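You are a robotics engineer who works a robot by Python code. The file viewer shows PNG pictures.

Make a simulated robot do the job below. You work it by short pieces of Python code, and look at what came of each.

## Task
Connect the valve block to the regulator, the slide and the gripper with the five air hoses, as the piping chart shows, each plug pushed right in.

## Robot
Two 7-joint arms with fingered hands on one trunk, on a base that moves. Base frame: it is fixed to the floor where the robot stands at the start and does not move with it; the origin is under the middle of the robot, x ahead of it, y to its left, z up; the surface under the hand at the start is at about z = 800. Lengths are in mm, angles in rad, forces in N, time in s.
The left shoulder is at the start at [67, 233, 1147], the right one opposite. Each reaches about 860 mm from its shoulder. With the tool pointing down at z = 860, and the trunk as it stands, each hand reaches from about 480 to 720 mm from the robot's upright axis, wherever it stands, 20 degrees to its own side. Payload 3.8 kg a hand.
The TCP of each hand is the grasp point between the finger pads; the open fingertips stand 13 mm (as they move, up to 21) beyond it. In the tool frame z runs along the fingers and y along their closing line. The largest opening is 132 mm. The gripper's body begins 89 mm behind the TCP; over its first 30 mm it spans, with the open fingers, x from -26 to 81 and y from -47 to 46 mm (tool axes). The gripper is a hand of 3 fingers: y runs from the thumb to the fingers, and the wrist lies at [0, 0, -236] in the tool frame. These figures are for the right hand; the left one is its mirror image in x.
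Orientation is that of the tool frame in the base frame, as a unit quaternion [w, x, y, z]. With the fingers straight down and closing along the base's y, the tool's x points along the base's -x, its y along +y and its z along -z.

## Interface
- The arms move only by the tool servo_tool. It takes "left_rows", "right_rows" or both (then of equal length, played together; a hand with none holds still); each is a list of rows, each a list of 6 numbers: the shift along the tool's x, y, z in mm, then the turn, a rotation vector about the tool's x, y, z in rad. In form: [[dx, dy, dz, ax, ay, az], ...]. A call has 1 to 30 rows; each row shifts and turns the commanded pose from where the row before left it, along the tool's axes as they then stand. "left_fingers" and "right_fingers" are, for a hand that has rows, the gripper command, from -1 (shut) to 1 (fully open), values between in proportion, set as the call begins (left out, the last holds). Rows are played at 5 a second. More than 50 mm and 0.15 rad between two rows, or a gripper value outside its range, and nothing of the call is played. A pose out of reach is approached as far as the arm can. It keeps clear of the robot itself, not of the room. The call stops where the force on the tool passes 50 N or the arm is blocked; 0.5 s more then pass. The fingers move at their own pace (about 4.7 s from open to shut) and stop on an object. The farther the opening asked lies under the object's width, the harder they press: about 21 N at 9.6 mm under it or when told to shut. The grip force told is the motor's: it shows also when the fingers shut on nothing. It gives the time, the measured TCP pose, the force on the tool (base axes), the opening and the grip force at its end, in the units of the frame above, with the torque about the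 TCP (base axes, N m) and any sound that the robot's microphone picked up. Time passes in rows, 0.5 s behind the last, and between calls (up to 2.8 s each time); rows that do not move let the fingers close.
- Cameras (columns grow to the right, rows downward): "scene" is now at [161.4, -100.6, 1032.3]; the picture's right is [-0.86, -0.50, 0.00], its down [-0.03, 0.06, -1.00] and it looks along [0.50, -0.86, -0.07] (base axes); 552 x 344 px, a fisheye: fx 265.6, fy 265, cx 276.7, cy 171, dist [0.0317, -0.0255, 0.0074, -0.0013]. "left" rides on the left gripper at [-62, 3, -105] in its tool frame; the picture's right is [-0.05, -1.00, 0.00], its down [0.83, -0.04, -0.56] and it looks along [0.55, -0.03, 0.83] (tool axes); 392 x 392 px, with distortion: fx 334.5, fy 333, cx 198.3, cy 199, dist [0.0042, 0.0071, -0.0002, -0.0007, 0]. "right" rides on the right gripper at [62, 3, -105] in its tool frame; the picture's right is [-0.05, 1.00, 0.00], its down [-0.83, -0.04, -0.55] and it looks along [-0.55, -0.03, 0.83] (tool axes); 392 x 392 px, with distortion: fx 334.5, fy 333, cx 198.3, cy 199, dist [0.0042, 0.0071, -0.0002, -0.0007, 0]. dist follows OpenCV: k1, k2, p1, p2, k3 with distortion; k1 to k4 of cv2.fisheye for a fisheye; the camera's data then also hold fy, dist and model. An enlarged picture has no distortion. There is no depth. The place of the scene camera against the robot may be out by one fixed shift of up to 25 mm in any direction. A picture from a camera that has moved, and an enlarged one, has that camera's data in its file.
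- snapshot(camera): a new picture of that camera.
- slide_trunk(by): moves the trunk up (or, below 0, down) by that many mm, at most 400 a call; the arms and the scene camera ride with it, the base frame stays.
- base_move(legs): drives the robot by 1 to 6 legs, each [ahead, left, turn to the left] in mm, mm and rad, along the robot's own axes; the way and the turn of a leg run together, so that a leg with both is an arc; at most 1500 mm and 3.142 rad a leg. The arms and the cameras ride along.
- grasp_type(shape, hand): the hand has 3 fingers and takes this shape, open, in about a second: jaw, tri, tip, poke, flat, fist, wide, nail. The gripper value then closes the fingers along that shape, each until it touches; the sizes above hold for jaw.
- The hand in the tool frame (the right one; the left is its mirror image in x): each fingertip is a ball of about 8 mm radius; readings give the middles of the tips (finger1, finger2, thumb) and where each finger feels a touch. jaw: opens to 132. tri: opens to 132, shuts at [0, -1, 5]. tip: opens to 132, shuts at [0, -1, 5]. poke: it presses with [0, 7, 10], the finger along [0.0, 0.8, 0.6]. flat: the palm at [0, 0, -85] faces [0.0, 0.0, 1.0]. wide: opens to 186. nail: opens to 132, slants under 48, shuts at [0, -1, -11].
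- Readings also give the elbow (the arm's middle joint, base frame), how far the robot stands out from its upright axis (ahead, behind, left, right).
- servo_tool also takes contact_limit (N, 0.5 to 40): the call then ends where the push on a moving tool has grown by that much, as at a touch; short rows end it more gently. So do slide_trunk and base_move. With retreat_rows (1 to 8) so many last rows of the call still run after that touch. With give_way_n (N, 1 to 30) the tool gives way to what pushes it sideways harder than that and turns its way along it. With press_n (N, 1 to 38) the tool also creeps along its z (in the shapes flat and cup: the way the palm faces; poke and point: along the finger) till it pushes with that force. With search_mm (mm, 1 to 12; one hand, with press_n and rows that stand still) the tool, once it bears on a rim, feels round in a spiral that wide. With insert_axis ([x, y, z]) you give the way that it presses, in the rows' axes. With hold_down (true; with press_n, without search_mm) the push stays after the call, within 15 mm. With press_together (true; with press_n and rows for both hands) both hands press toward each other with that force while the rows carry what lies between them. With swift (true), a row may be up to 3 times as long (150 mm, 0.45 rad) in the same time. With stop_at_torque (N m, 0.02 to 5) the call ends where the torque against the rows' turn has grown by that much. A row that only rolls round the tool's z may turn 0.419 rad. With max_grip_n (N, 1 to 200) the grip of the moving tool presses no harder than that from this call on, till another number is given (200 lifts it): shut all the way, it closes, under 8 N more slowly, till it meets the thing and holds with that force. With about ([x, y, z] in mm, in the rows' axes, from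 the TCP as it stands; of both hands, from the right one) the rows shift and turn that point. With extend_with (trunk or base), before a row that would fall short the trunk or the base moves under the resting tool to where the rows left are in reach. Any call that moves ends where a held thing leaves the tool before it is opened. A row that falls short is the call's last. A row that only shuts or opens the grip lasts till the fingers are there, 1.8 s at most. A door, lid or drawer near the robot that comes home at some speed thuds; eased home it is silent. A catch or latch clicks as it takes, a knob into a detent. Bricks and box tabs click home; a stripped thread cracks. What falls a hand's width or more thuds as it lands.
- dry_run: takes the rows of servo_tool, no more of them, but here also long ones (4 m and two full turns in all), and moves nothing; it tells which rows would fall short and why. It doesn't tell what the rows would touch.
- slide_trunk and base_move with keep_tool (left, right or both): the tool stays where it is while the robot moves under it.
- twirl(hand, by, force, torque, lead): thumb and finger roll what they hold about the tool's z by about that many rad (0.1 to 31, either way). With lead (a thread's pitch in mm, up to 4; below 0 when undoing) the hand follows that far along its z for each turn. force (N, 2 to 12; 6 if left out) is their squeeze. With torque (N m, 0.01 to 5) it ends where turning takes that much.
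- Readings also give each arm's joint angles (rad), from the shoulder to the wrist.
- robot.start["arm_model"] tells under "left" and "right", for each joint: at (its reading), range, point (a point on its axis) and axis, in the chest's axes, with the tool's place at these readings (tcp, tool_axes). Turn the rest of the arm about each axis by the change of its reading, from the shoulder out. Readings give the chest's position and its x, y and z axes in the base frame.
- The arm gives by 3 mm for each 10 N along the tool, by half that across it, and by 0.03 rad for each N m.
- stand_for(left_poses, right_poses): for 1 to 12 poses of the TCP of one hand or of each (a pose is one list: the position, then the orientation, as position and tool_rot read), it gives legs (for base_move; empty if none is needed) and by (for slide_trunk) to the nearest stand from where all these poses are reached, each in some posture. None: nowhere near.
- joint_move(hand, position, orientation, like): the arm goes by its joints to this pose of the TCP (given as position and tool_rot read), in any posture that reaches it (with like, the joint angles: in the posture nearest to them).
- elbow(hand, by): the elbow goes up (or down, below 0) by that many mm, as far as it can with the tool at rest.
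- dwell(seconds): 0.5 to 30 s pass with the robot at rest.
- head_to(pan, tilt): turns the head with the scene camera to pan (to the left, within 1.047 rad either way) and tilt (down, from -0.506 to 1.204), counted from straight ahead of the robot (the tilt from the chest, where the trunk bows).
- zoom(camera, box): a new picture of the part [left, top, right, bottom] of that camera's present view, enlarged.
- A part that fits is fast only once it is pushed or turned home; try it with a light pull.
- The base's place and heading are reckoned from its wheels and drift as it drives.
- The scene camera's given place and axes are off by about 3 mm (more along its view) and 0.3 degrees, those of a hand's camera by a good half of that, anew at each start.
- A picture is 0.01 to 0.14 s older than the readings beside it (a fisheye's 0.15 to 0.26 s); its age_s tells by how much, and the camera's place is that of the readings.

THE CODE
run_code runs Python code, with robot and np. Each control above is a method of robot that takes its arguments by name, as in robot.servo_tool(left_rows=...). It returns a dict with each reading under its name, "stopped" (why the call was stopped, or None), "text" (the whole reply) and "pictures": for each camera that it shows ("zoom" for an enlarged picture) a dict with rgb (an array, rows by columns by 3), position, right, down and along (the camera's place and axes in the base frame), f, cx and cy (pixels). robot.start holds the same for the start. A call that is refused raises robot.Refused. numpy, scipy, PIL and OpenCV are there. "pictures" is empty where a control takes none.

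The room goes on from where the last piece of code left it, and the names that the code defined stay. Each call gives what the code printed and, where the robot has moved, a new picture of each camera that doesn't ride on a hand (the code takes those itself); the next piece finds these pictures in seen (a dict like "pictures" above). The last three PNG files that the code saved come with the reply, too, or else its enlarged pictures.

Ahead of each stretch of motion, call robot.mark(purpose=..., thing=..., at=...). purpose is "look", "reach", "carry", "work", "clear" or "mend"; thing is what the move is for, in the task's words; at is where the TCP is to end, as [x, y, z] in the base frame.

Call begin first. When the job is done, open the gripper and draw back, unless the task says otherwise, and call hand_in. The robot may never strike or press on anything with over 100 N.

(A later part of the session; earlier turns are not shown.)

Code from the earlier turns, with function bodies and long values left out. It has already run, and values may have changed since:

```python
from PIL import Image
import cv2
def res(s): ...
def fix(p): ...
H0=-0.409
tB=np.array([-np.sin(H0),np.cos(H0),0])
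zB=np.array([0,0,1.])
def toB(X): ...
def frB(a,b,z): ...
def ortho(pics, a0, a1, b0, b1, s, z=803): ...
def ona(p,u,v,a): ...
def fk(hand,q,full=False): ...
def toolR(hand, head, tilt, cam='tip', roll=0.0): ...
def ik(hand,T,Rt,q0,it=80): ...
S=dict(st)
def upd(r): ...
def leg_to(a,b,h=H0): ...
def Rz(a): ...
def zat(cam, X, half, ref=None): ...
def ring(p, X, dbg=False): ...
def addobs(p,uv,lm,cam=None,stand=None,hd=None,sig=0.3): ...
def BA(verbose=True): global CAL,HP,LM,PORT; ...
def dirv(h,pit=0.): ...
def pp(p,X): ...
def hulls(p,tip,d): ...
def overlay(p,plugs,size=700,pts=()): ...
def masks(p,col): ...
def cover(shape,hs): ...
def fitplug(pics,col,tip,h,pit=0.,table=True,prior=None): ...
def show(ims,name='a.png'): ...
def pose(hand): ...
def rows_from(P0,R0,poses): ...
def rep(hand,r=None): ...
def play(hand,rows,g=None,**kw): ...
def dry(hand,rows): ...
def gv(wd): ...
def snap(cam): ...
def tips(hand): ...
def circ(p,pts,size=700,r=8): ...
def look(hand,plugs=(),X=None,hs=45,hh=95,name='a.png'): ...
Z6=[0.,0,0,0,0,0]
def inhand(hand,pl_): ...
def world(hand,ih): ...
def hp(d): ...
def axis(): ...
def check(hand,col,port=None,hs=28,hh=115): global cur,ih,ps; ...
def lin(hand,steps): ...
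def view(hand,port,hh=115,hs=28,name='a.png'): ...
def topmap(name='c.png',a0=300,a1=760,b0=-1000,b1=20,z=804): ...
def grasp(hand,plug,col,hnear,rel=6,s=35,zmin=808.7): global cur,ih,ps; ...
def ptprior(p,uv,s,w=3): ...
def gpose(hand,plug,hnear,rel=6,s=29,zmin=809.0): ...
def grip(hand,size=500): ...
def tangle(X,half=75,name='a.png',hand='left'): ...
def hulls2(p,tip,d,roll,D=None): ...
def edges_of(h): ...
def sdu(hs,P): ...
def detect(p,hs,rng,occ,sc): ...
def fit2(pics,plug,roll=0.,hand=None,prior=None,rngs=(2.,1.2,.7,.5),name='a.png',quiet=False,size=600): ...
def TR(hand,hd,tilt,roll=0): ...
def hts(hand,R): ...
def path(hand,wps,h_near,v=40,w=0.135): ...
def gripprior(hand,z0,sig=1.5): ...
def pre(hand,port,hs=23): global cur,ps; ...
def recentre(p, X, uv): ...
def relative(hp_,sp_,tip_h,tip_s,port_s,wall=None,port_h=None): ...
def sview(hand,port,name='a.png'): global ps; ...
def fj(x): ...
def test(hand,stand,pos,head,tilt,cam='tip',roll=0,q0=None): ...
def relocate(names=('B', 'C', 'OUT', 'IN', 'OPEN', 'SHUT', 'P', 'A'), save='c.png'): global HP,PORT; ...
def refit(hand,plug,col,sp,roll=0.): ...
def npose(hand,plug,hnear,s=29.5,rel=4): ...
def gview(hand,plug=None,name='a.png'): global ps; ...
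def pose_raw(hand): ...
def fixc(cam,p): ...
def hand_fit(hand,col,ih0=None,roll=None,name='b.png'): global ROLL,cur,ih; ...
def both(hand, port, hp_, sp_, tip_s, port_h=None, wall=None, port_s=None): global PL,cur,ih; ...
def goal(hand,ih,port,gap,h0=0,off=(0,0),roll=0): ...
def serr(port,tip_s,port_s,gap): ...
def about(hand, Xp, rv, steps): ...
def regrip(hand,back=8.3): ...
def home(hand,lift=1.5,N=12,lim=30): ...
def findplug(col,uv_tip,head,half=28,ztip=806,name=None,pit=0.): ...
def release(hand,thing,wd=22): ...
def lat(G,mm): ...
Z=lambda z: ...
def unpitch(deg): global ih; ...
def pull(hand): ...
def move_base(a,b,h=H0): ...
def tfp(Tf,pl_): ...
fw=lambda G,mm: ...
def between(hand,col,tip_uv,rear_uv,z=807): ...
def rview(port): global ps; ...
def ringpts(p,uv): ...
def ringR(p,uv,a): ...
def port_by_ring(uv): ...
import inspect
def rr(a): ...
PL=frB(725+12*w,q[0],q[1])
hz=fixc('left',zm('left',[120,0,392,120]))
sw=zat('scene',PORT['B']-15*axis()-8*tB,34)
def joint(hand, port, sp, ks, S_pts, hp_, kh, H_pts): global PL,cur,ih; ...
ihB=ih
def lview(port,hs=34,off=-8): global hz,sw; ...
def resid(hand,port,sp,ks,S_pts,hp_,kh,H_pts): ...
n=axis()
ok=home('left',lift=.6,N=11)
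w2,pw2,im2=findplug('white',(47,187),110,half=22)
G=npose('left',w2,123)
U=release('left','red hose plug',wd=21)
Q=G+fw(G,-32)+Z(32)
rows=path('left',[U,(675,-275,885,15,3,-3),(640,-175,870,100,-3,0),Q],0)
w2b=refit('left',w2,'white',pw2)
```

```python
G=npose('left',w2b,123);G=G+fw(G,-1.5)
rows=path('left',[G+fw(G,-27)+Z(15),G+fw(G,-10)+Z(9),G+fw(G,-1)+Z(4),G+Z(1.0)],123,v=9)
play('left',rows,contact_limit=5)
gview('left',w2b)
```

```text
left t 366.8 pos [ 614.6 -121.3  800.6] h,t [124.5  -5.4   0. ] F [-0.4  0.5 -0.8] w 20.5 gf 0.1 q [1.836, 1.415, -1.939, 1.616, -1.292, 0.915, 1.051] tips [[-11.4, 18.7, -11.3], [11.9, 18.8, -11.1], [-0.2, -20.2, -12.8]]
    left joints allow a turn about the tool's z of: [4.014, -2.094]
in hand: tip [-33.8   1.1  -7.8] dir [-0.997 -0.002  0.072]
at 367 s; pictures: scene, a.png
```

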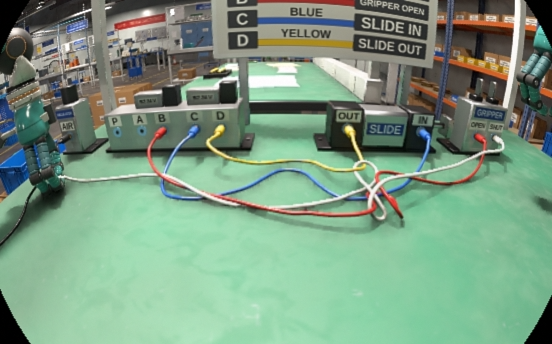

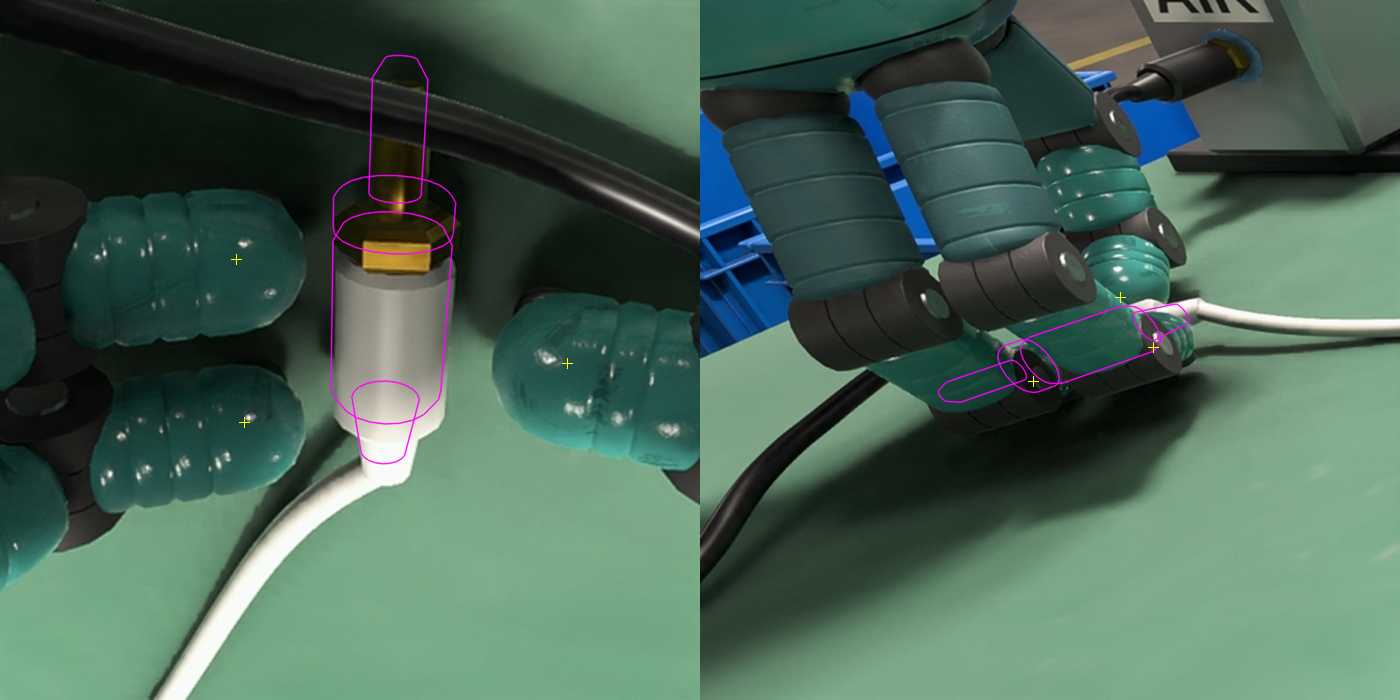

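```python
d=dirv(H0+np.radians(124.5))
play('left',lin('left',[2.4*d-0.7*zB]))
play('left',[Z6]*3,-1,max_grip_n=11)
gview('left')
```

```text
left t 367.3 pos [ 612.2 -118.9  800.6] h,t [124.5  -5.4   0. ] F [-0.1  0.2  0.2] w 22.2 gf 0.1 q [1.833, 1.422, -1.939, 1.62, -1.293, 0.913, 1.047] tips [[-11.4, 18.7, -11.3], [11.9, 18.8, -11.1], [0.3, -21.4, -12.1]]
    left joints allow a turn about the tool's z of: [4.014, -2.094]
left t 368.9 pos [ 612.  -118.8  800.9] h,t [124.5  -5.4   0. ] F [0.4 0.7 2. ] w 8.0 gf 11.2 q [1.834, 1.422, -1.939, 1.62, -1.293, 0.913, 1.047] tips [[-11.9, 11.3, -11.3], [12.0, 10.9, -11.2], [0.0, -14.6, -12.4]]
    left_mean force: [0.24, -0.16, 0.34]
    left_touch: [[-11.7, 6.0, -8.0], [11.8, 5.1, -9.6], [-0.3, -8.5, -9.4]]
    right_mean force: [0.23, -0.14, 0.02]
    left joints allow a turn about the tool's z of: [4.014, -2.094]
at 369 s; pictures: scene, a.png
```

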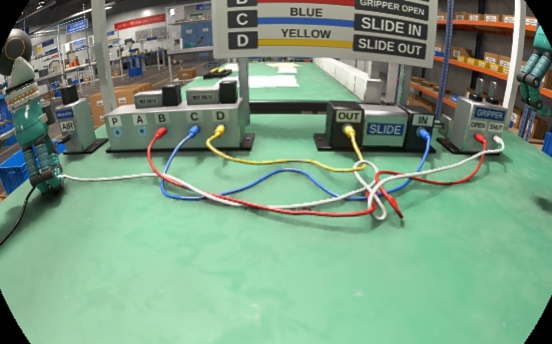

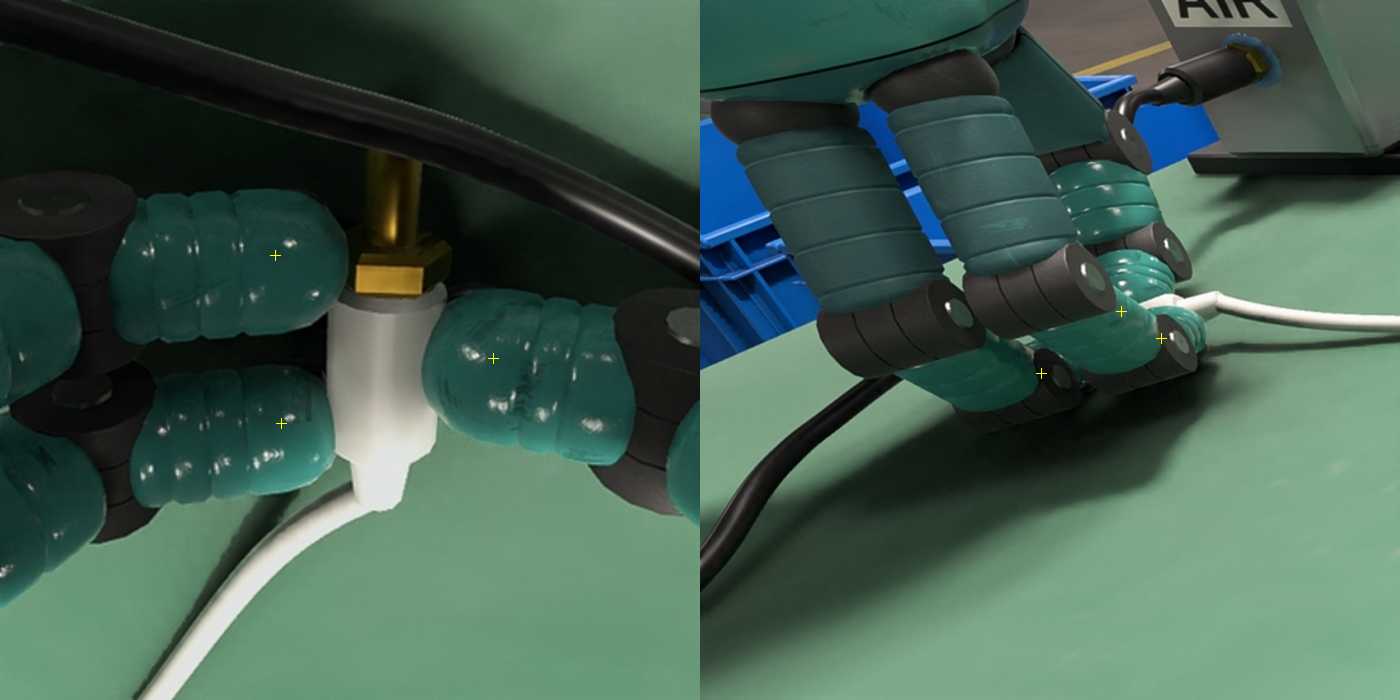

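```python
ih=ihB
PLA=frB(734,-247.6,848.5)
Gq=goal('left',ih,PLA,34,roll=-6);Gq[3]=15;Gq[4]=9;Gq[1]-=3;Gq[2]+=7;print(Gq)
robot.mark(purpose='carry',thing='white hose plug to port A',at=list(frB(*Gq[:3])))
rows=path('left',[(626,-141,807,122,-5,0),(626,-175,836,85,0,0),(642,-225,846,38,7,-4),Gq],124,v=25)
dry('left',rows)
play('left',rows)
hand_fit('left','white',ih)
lview('A')
```

```text
[ 671.394 -250.077  841.077   15.       9.      -6.   ]
17 every row is in reach
left fingertips at the last pose, as now bent (base frame): [[528.0, -485.0, 852.0], [505.0, -482.0, 848.0], [513.0, -508.0, 853.0]]
left t 372.8 pos [ 671.7 -250.2  840.8] h,t [14.9  9.  -6.1] F [-0.1 -0.1 -0.5] w 7.7 gf 11.2 q [1.904, 1.194, -1.805, 1.649, -1.484, 0.963, -0.464] tips [[-11.9, 11.3, -11.3], [12.0, 10.9, -11.2], [0.0, -14.6, -12.4]]
    left_touch: [[-11.3, 5.5, -7.8], [12.1, 4.7, -11.1], [-0.5, -7.6, -9.8]]
    left joints allow a turn about the tool's z of: [2.443, -3.491]
in hand: tip [-28.   -1.5  -6.8] dir [-0.984  0.006  0.179]
fit 0.052 cam dev [-2.2  1.1 -2.7]
[300. 403.]
[278. 886.]
at 373 s; pictures: scene, b.png, a.png
```

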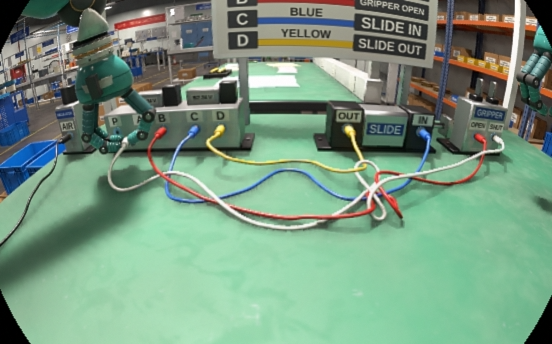

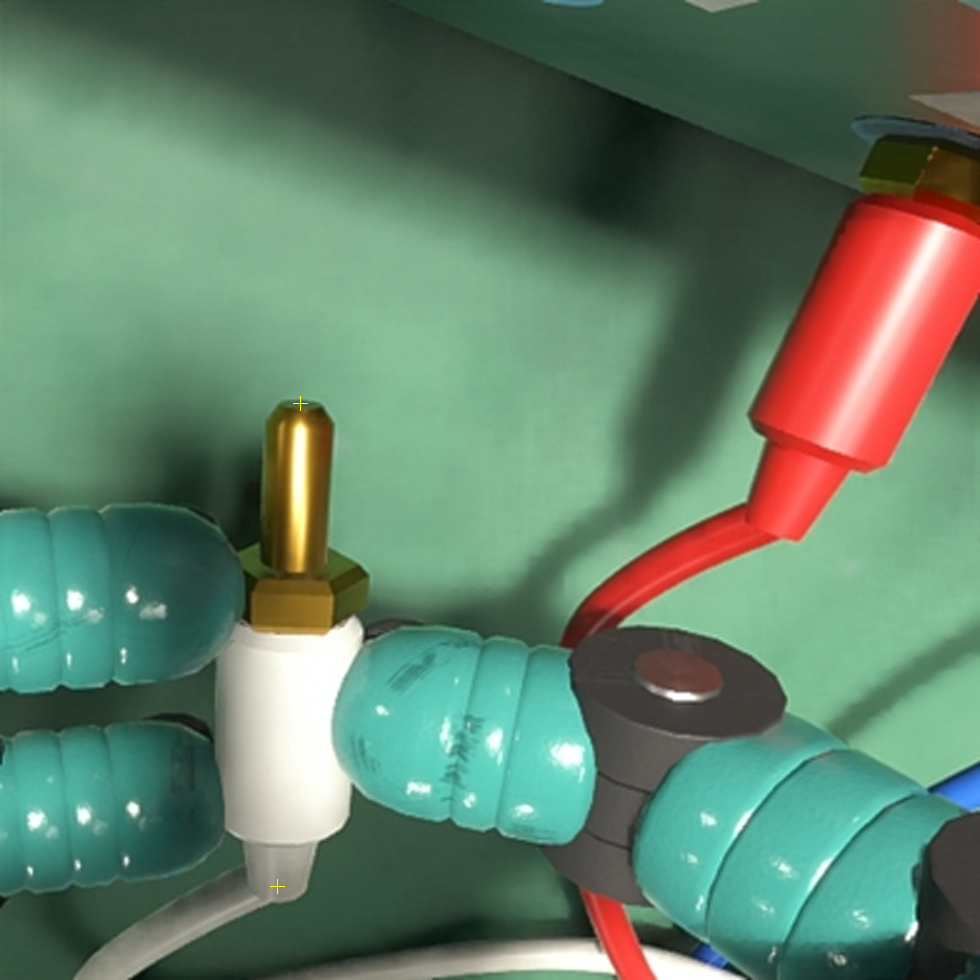

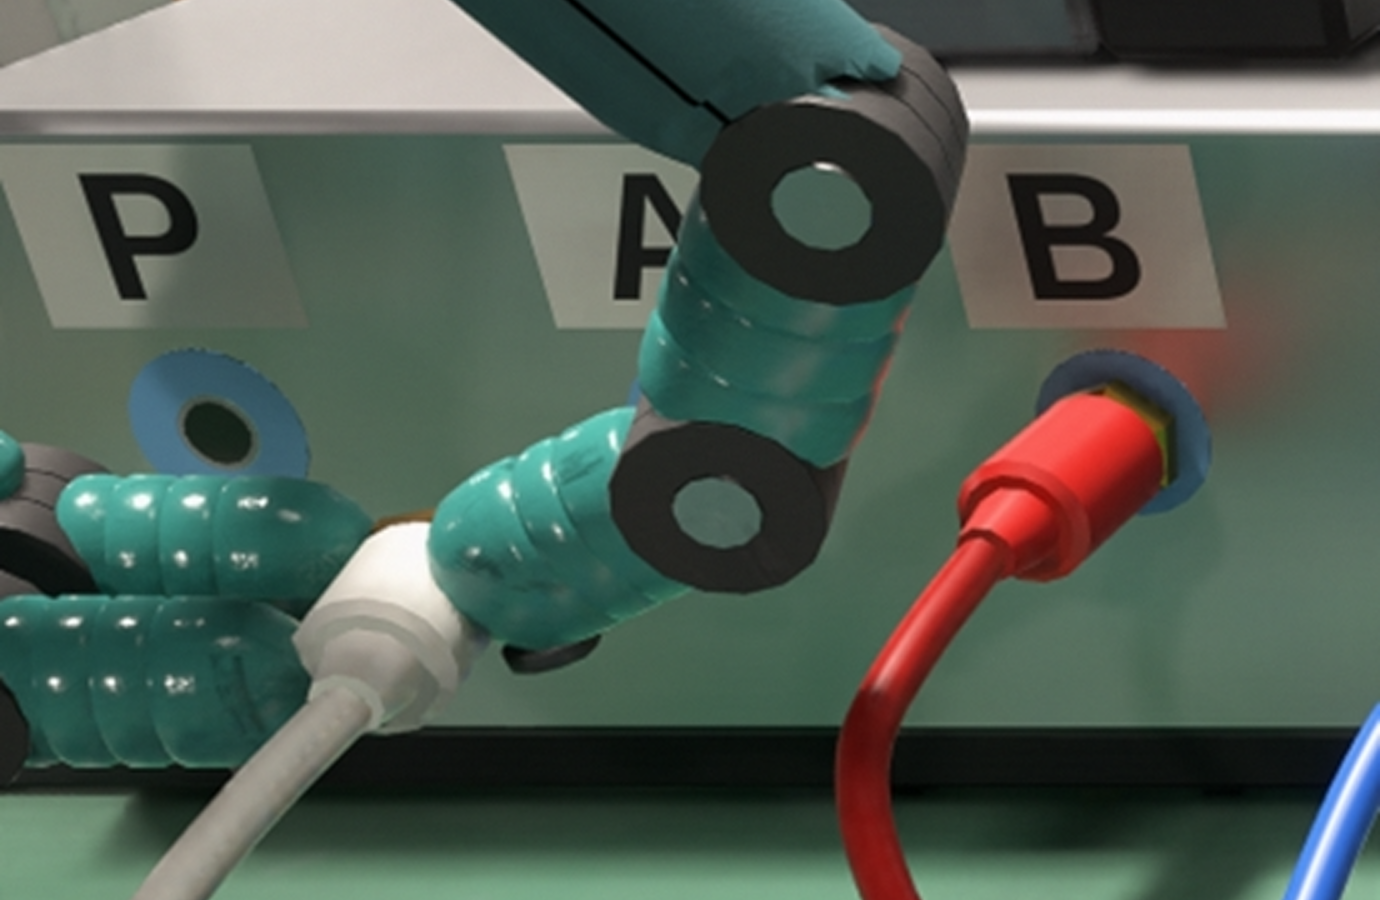

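```python
src=inspect.getsource(joint).replace("if nm=='cone': return T-49*d","if nm=='cone': return T-49*d\n        if nm[0]=='s': return T-float(nm[1:])*d").replace("(g[2]+11.5)/1.2","(g[2]+10.8)/1.5")
exec(src)
Y=250
joint('left','A',sw,2.5,dict(P=(219,432+Y),B=(1123,432+Y),cone=(345,708+Y),s39=(377,667+Y),s19=(429,585+Y),Bc=(984,556+Y)),hz,2.5,dict(tip=(300,403),cone=(277,886),Bc=(775,526),B=(933,137)))
print(goal('left',ih,PL,3,roll=-17))
```

```text
in hand: tip [-27.8  -1.3  -7.5] dir [-0.99   0.008  0.143]
port [ 734.9 -247.3  848.3] tip-port [-37.8   3.8   4.3] +- [0.3 0.3 0.5] cam shift [1.4 2.3 1.2] maxres 4.4 h,p [15.45   0.715]
[ 705.442 -248.935  837.014   -0.856    8.359  -17.   ]
at 373 s; pictures: none, as the robot has not moved
```

```python
Gp=goal('left',ih,PL,3,roll=-16);ihA=ih
robot.mark(purpose='work',thing='white hose plug into port A',at=list(frB(*Gp[:3])+11*axis()))
play('left',path('left',[Gp-np.r_[14,0,-1,0,0,0],Gp],15,v=10),contact_limit=6)
lview('A')
```

```text
left t 374.9 pos [ 705.6 -248.5  836.3] h,t [ -0.5   8.4 -16.1] F [ 0.7  0.2 -0.3] w 7.7 gf 10.6 q [1.752, 1.176, -1.644, 1.398, -1.192, 0.942, -1.094] tips [[-11.9, 11.3, -11.3], [12.0, 10.9, -11.2], [0.0, -14.6, -12.4]]
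    left_touch: [[-11.7, 4.8, -7.8], [11.7, 4.6, -11.1], [0.0, -7.8, -10.4]]
    left joints allow a turn about the tool's z of: [1.92, -4.538]
[298. 408.]
[277. 882.]
at 375 s; pictures: scene, b.png, a.png
```

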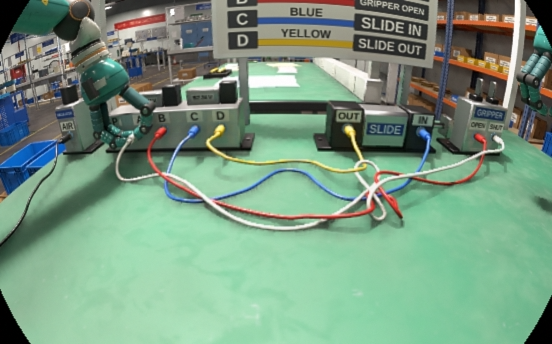

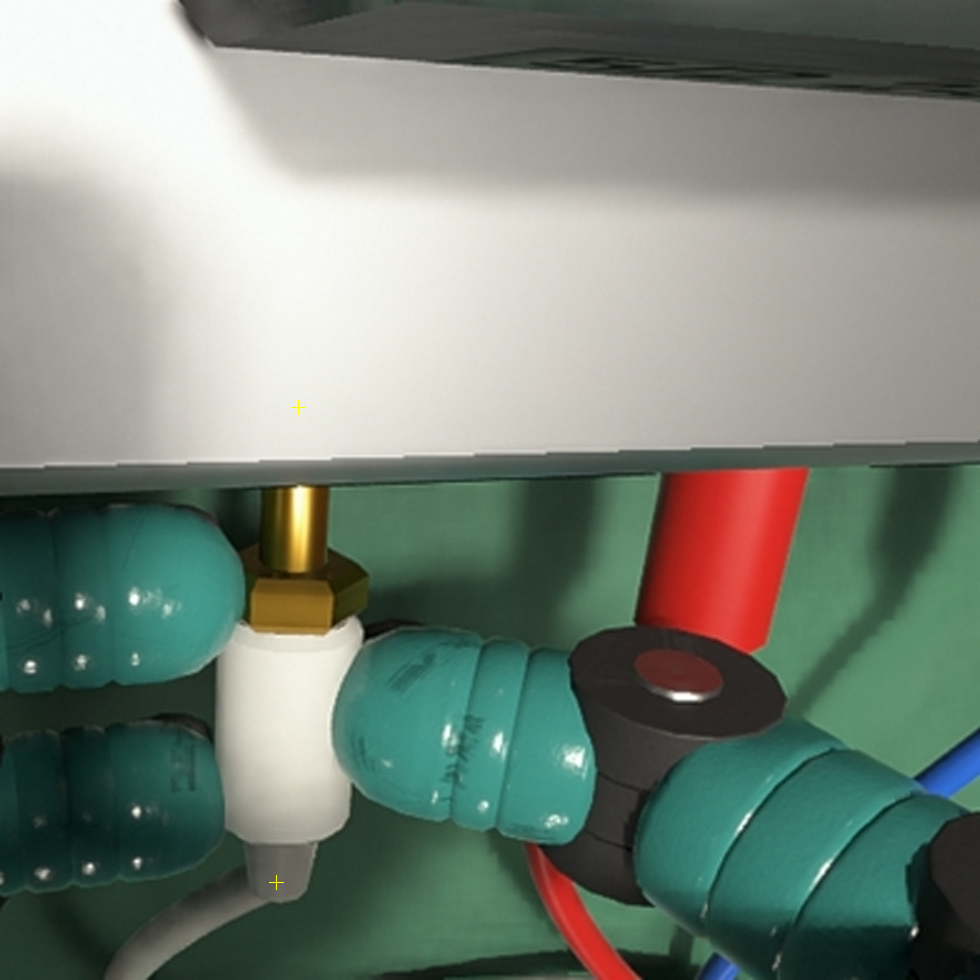

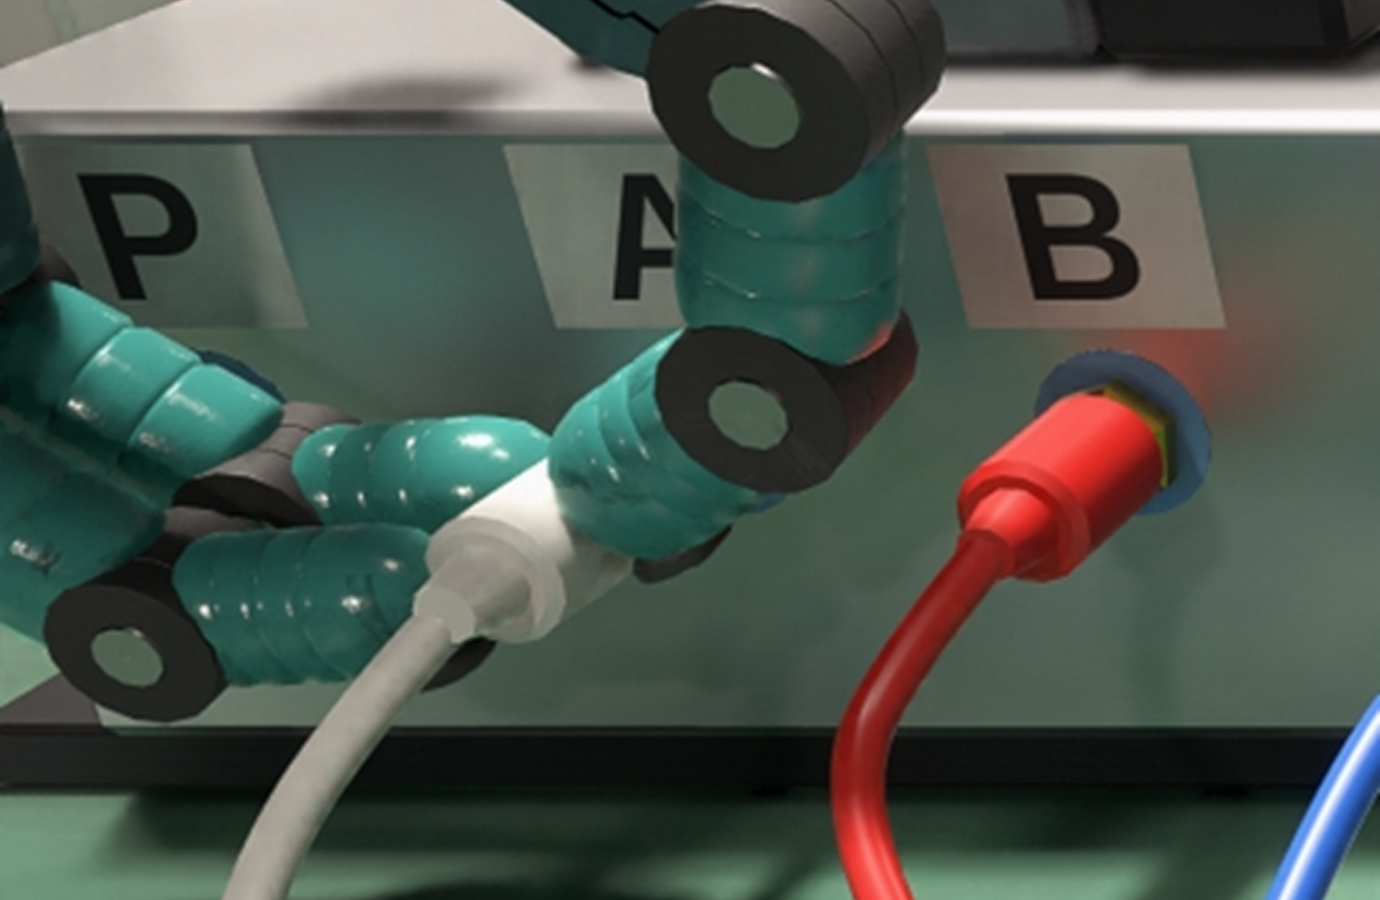

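```python
src=inspect.getsource(resid).replace("if nm=='cone': return c0[0]-49*c0[1]","if nm=='cone': return c0[0]-49*c0[1]\n        if nm[0]=='s': return c0[0]-float(nm[1:])*c0[1]\n        if nm.endswith('r'): return PORT[nm[:-1]]+x[:3]-25.5*n")
exec(src)
e=resid('left','A',sw,2.5,dict(P=(219,432+Y),B=(1123,432+Y),cone=(443,614+Y),s39=(496,580+Y),Bc=(984,556+Y),Br=(1025,521+Y)),hz,2.5,dict(Br=(702,630)))
```

```text
port [ 734.2 -248.2  848.1] tip-port [-2.2  1.3 -0.5] maxres 1.7 dir [ 1.    -0.     0.001] [ 1.    -0.006  0.   ]
at 375 s; pictures: none, as the robot has not moved
```

```python
play('left',lin('left',[0.8*zB-0.8*tB]+[1.8*n]*8),contact_limit=8)
lview('A')
```

```text
STOPPED stopped in row 9 (left hand): the force on the tool changed by as much as was asked; the commanded pose now lies on the row's line, as far along as the tool got
left t 377.6 pos [ 716.6 -249.1  836.7] h,t [ -0.2   8.  -16.2] F [-4.2  0.9  1.2] w 7.8 gf 11.0 q [1.749, 1.141, -1.63, 1.33, -1.175, 0.969, -1.122] tips [[-11.9, 11.3, -11.3], [12.0, 10.9, -11.2], [0.0, -14.6, -12.4]]
    left_touch: [[-12.5, 4.9, -7.9], [10.5, 5.0, -10.8], [0.6, -7.9, -10.1]]
    left joints allow a turn about the tool's z of: [1.92, -4.538]
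    stopped in row 9 (left hand): the force on the tool changed by as much as was asked; the commanded pose now lies on the row's line, as far along as the tool got
[298. 408.]
[277. 882.]
at 378 s; pictures: scene, b.png, a.png
```

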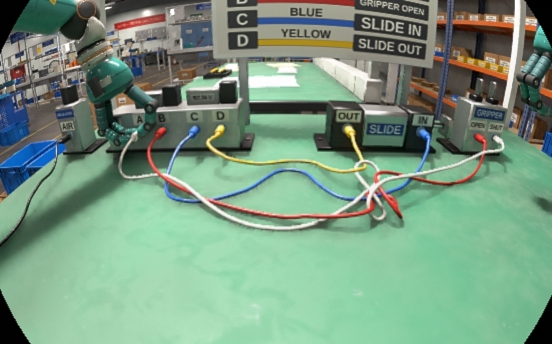

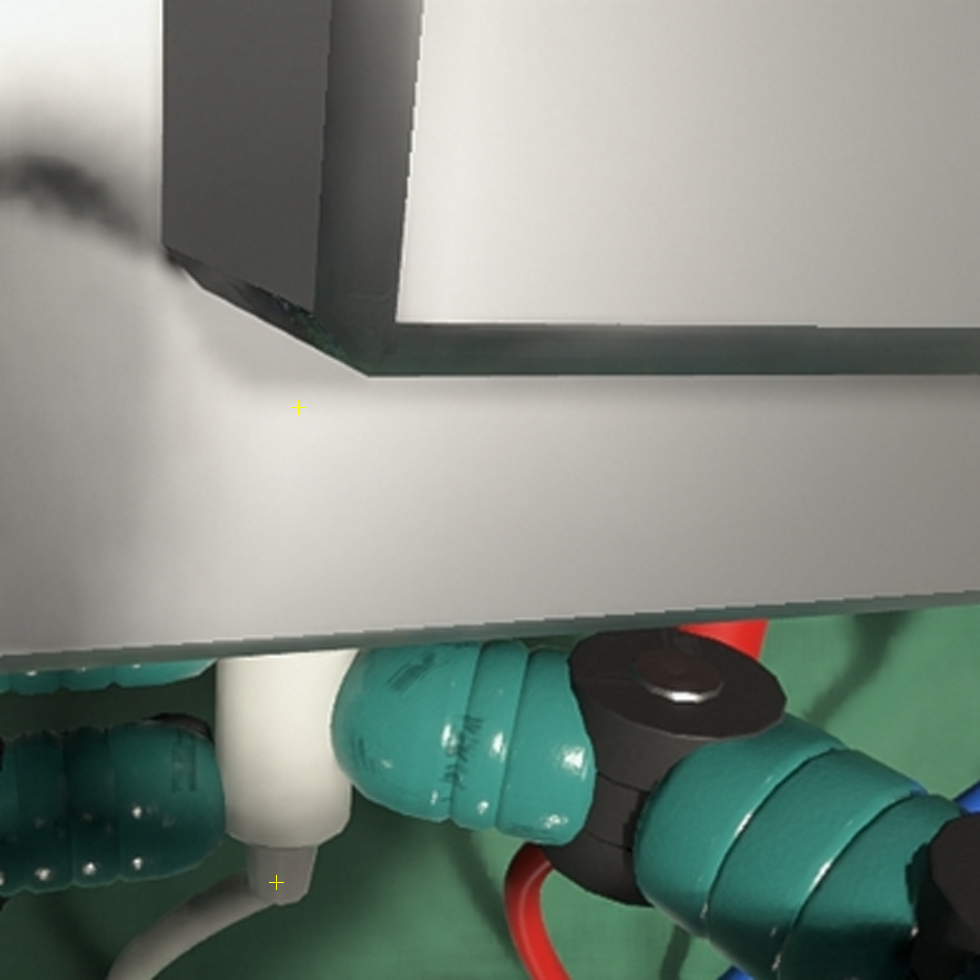

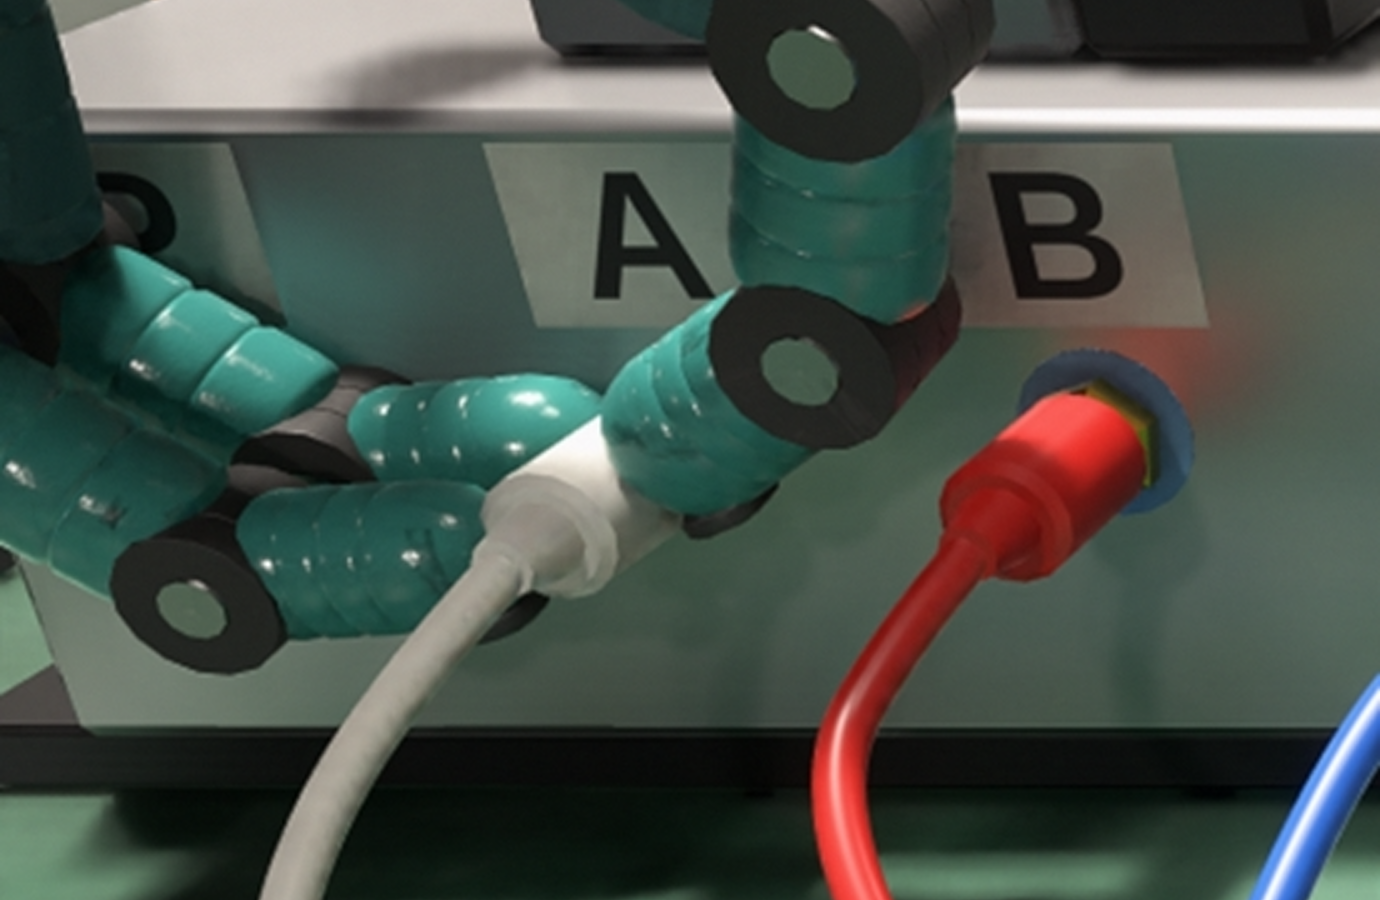

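```python
F=toB(S['left_wrist_force'])[0];zt=pose('left')[1][:,2];zt=zt-n*(zt@n)
play('left',lin('left',[F*.4*n,0*n,0*n]+[-8.3/3*n+.4*zt]*3),gv(14.5))
play('left',[Z6]*2,-1,max_grip_n=16)
lview('A');Image.open('a.png').save('c.png')
if S['left_gripper_width']>3.5:
    ok=home('left',lift=.6,N=10);print('snap',ok)
    lview('A')
```

```text
left t 379.1 pos [ 706.4 -248.9  836.3] h,t [ -0.4   8.2 -16.2] F [ 0.1 -0.4 -0.3] w 13.4 gf 0.1 q [1.749, 1.166, -1.637, 1.384, -1.192, 0.953, -1.094] tips [[-12.3, 14.4, -11.0], [11.4, 13.7, -10.1], [0.1, -16.4, -11.9]]
    left joints allow a turn about the tool's z of: [1.92, -4.538]
left t 380.6 pos [ 706.1 -249.3  836.2] h,t [ -0.5   8.3 -16.2] F [-0.6 -0.3  0. ] w 5.5 gf 16.4 q [1.749, 1.166, -1.637, 1.386, -1.194, 0.953, -1.094] tips [[-12.1, 11.3, -12.1], [11.3, 7.3, -10.0], [0.7, -13.1, -11.7]]
    left_mean force: [-0.44, 0.43, 0.55]
    left_touch: [[-13.1, 6.4, -8.0], [5.3, 5.8, -8.4], [0.1, -6.5, -9.3]]
    right_mean force: [0.06, 0.06, -0.05]
    left joints allow a turn about the tool's z of: [1.92, -4.538]
[298. 408.]
[277. 882.]
left t 383.1 pos [ 712.7 -249.9  834.4] h,t [ -0.5   7.8 -15.9] F [-20.5   1.3   1.3] w 5.8 gf 16.7 q [1.744, 1.133, -1.627, 1.321, -1.176, 0.979, -1.127] tips [[-10.8, 12.4, -12.9], [12.8, 7.5, -9.9], [-0.2, -12.6, -13.1]]
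    left_touch: [[-12.7, 5.8, -8.6], [6.4, 6.1, -9.5], [-0.3, -6.8, -11.1]]
    left joints allow a turn about the tool's z of: [1.92, -4.538]
    heard: snap
snap True
[298. 408.]
[277. 882.]
at 383 s; pictures: scene, c.png, b.png, a.png
```

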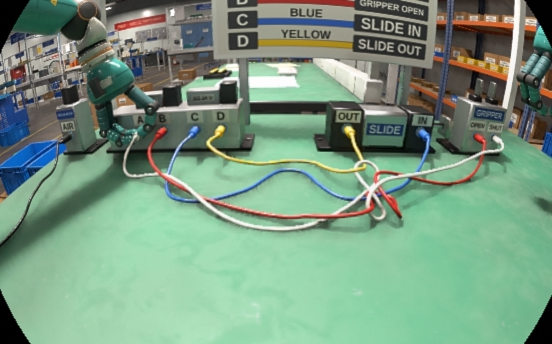

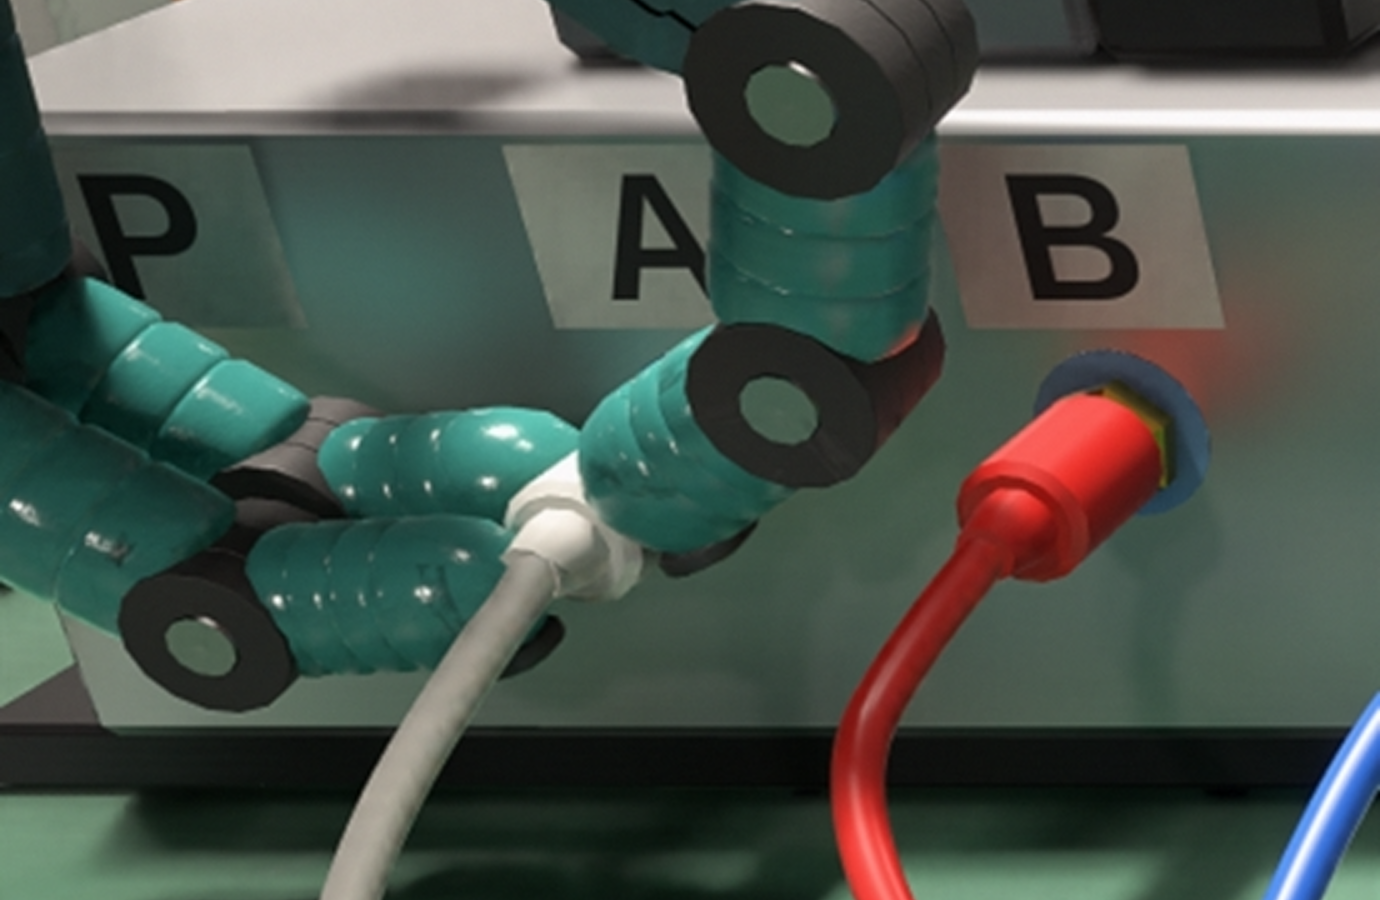

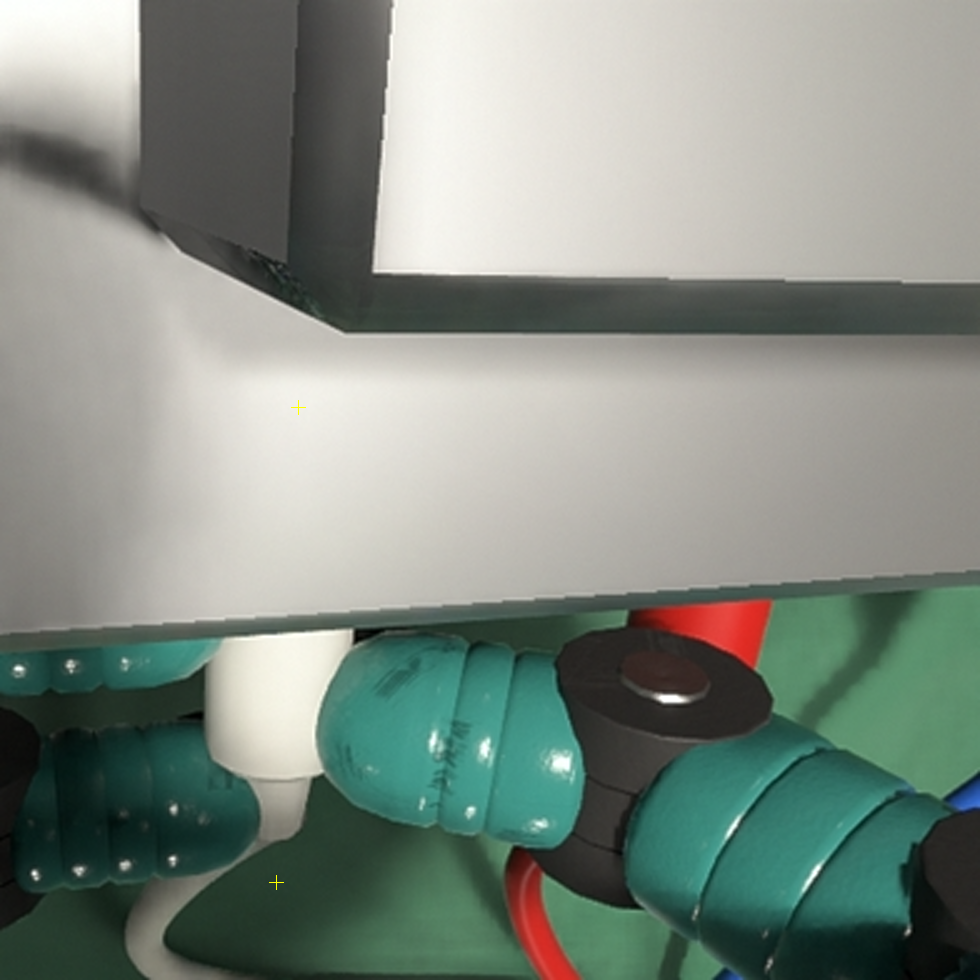

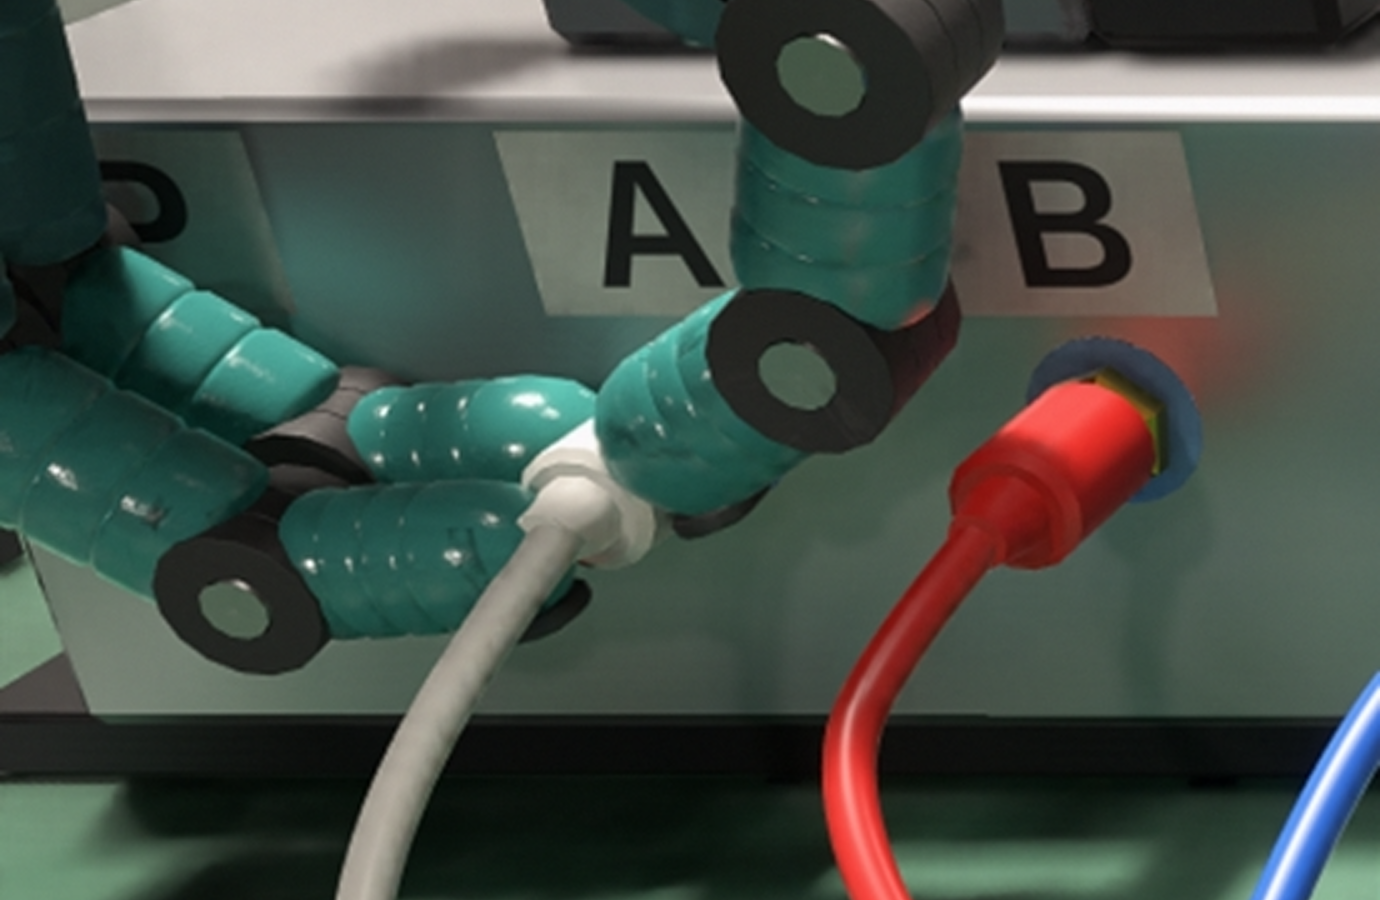

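```python
def pull2(hand):
    F=-toB(S[hand+'_wrist_force'])[0];a0=toB(pose(hand)[0])[0];dd=max(F,0)*.46+3.5
    play(hand,lin(hand,[-dd/4*axis()]*4));print('pull',toB(S[hand+'_wrist_force'])[0].round(1),'N; moved',(toB(pose(hand)[0])[0]-a0).round(1))
pull2('left')
lview('A')
st_=(102,-500)
print(test('left',st_,(398,-131,797),187,0,'rear'),test('left',st_,(398,-131,860),187,0,'rear'),test('left',st_,(398,-131,797),187,-5,'rear'))
print(test('left',st_,(500,-230,850),270,0,'rear'))
print(test('left',st_,(716,-193,836),0,3,'rear',-12),test('left',st_,(680,-193,836),0,8,'rear',-12))
```

```text
left t 384.3 pos [ 711.8 -249.3  836.3] h,t [ -0.6   8.6 -16.2] F [ 4.6 -0.5 -1.4] w 5.7 gf 16.0 q [1.745, 1.155, -1.627, 1.363, -1.194, 0.96, -1.105] tips [[-10.8, 12.4, -12.9], [12.8, 7.5, -9.9], [-0.2, -12.6, -13.1]]
    left_touch: [[-13.5, 6.3, -8.0], [5.1, 6.2, -8.7], [-0.2, -7.3, -11.0]]
    left joints allow a turn about the tool's z of: [1.92, -4.538]
pull 4.6 N; moved -0.8
[298. 408.]
[277. 882.]
[ 0.88  1.84 -1.04  2.38 -1.77  1.03 -0.53] err 0.000 margin 0.13 [ 0.96  1.98 -0.94  2.43 -1.55  1.09 -0.62] err 0.000 margin 0.08 [ 0.82  1.88 -1.01  2.44 -1.91  0.96 -0.44] err 0.000 margin 0.07
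[ 1.57  1.47 -1.38  2.19 -1.61  1.3   1.08] err 0.000 margin 0.33
[ 1.65  1.11 -1.46  1.14 -1.24  1.21  1.9 ] err 0.000 margin 0.80 [ 1.59  1.29 -1.42  1.47 -1.36  1.07  2.07] err 0.000 margin 0.93
at 384 s; pictures: scene, b.png, a.png
```

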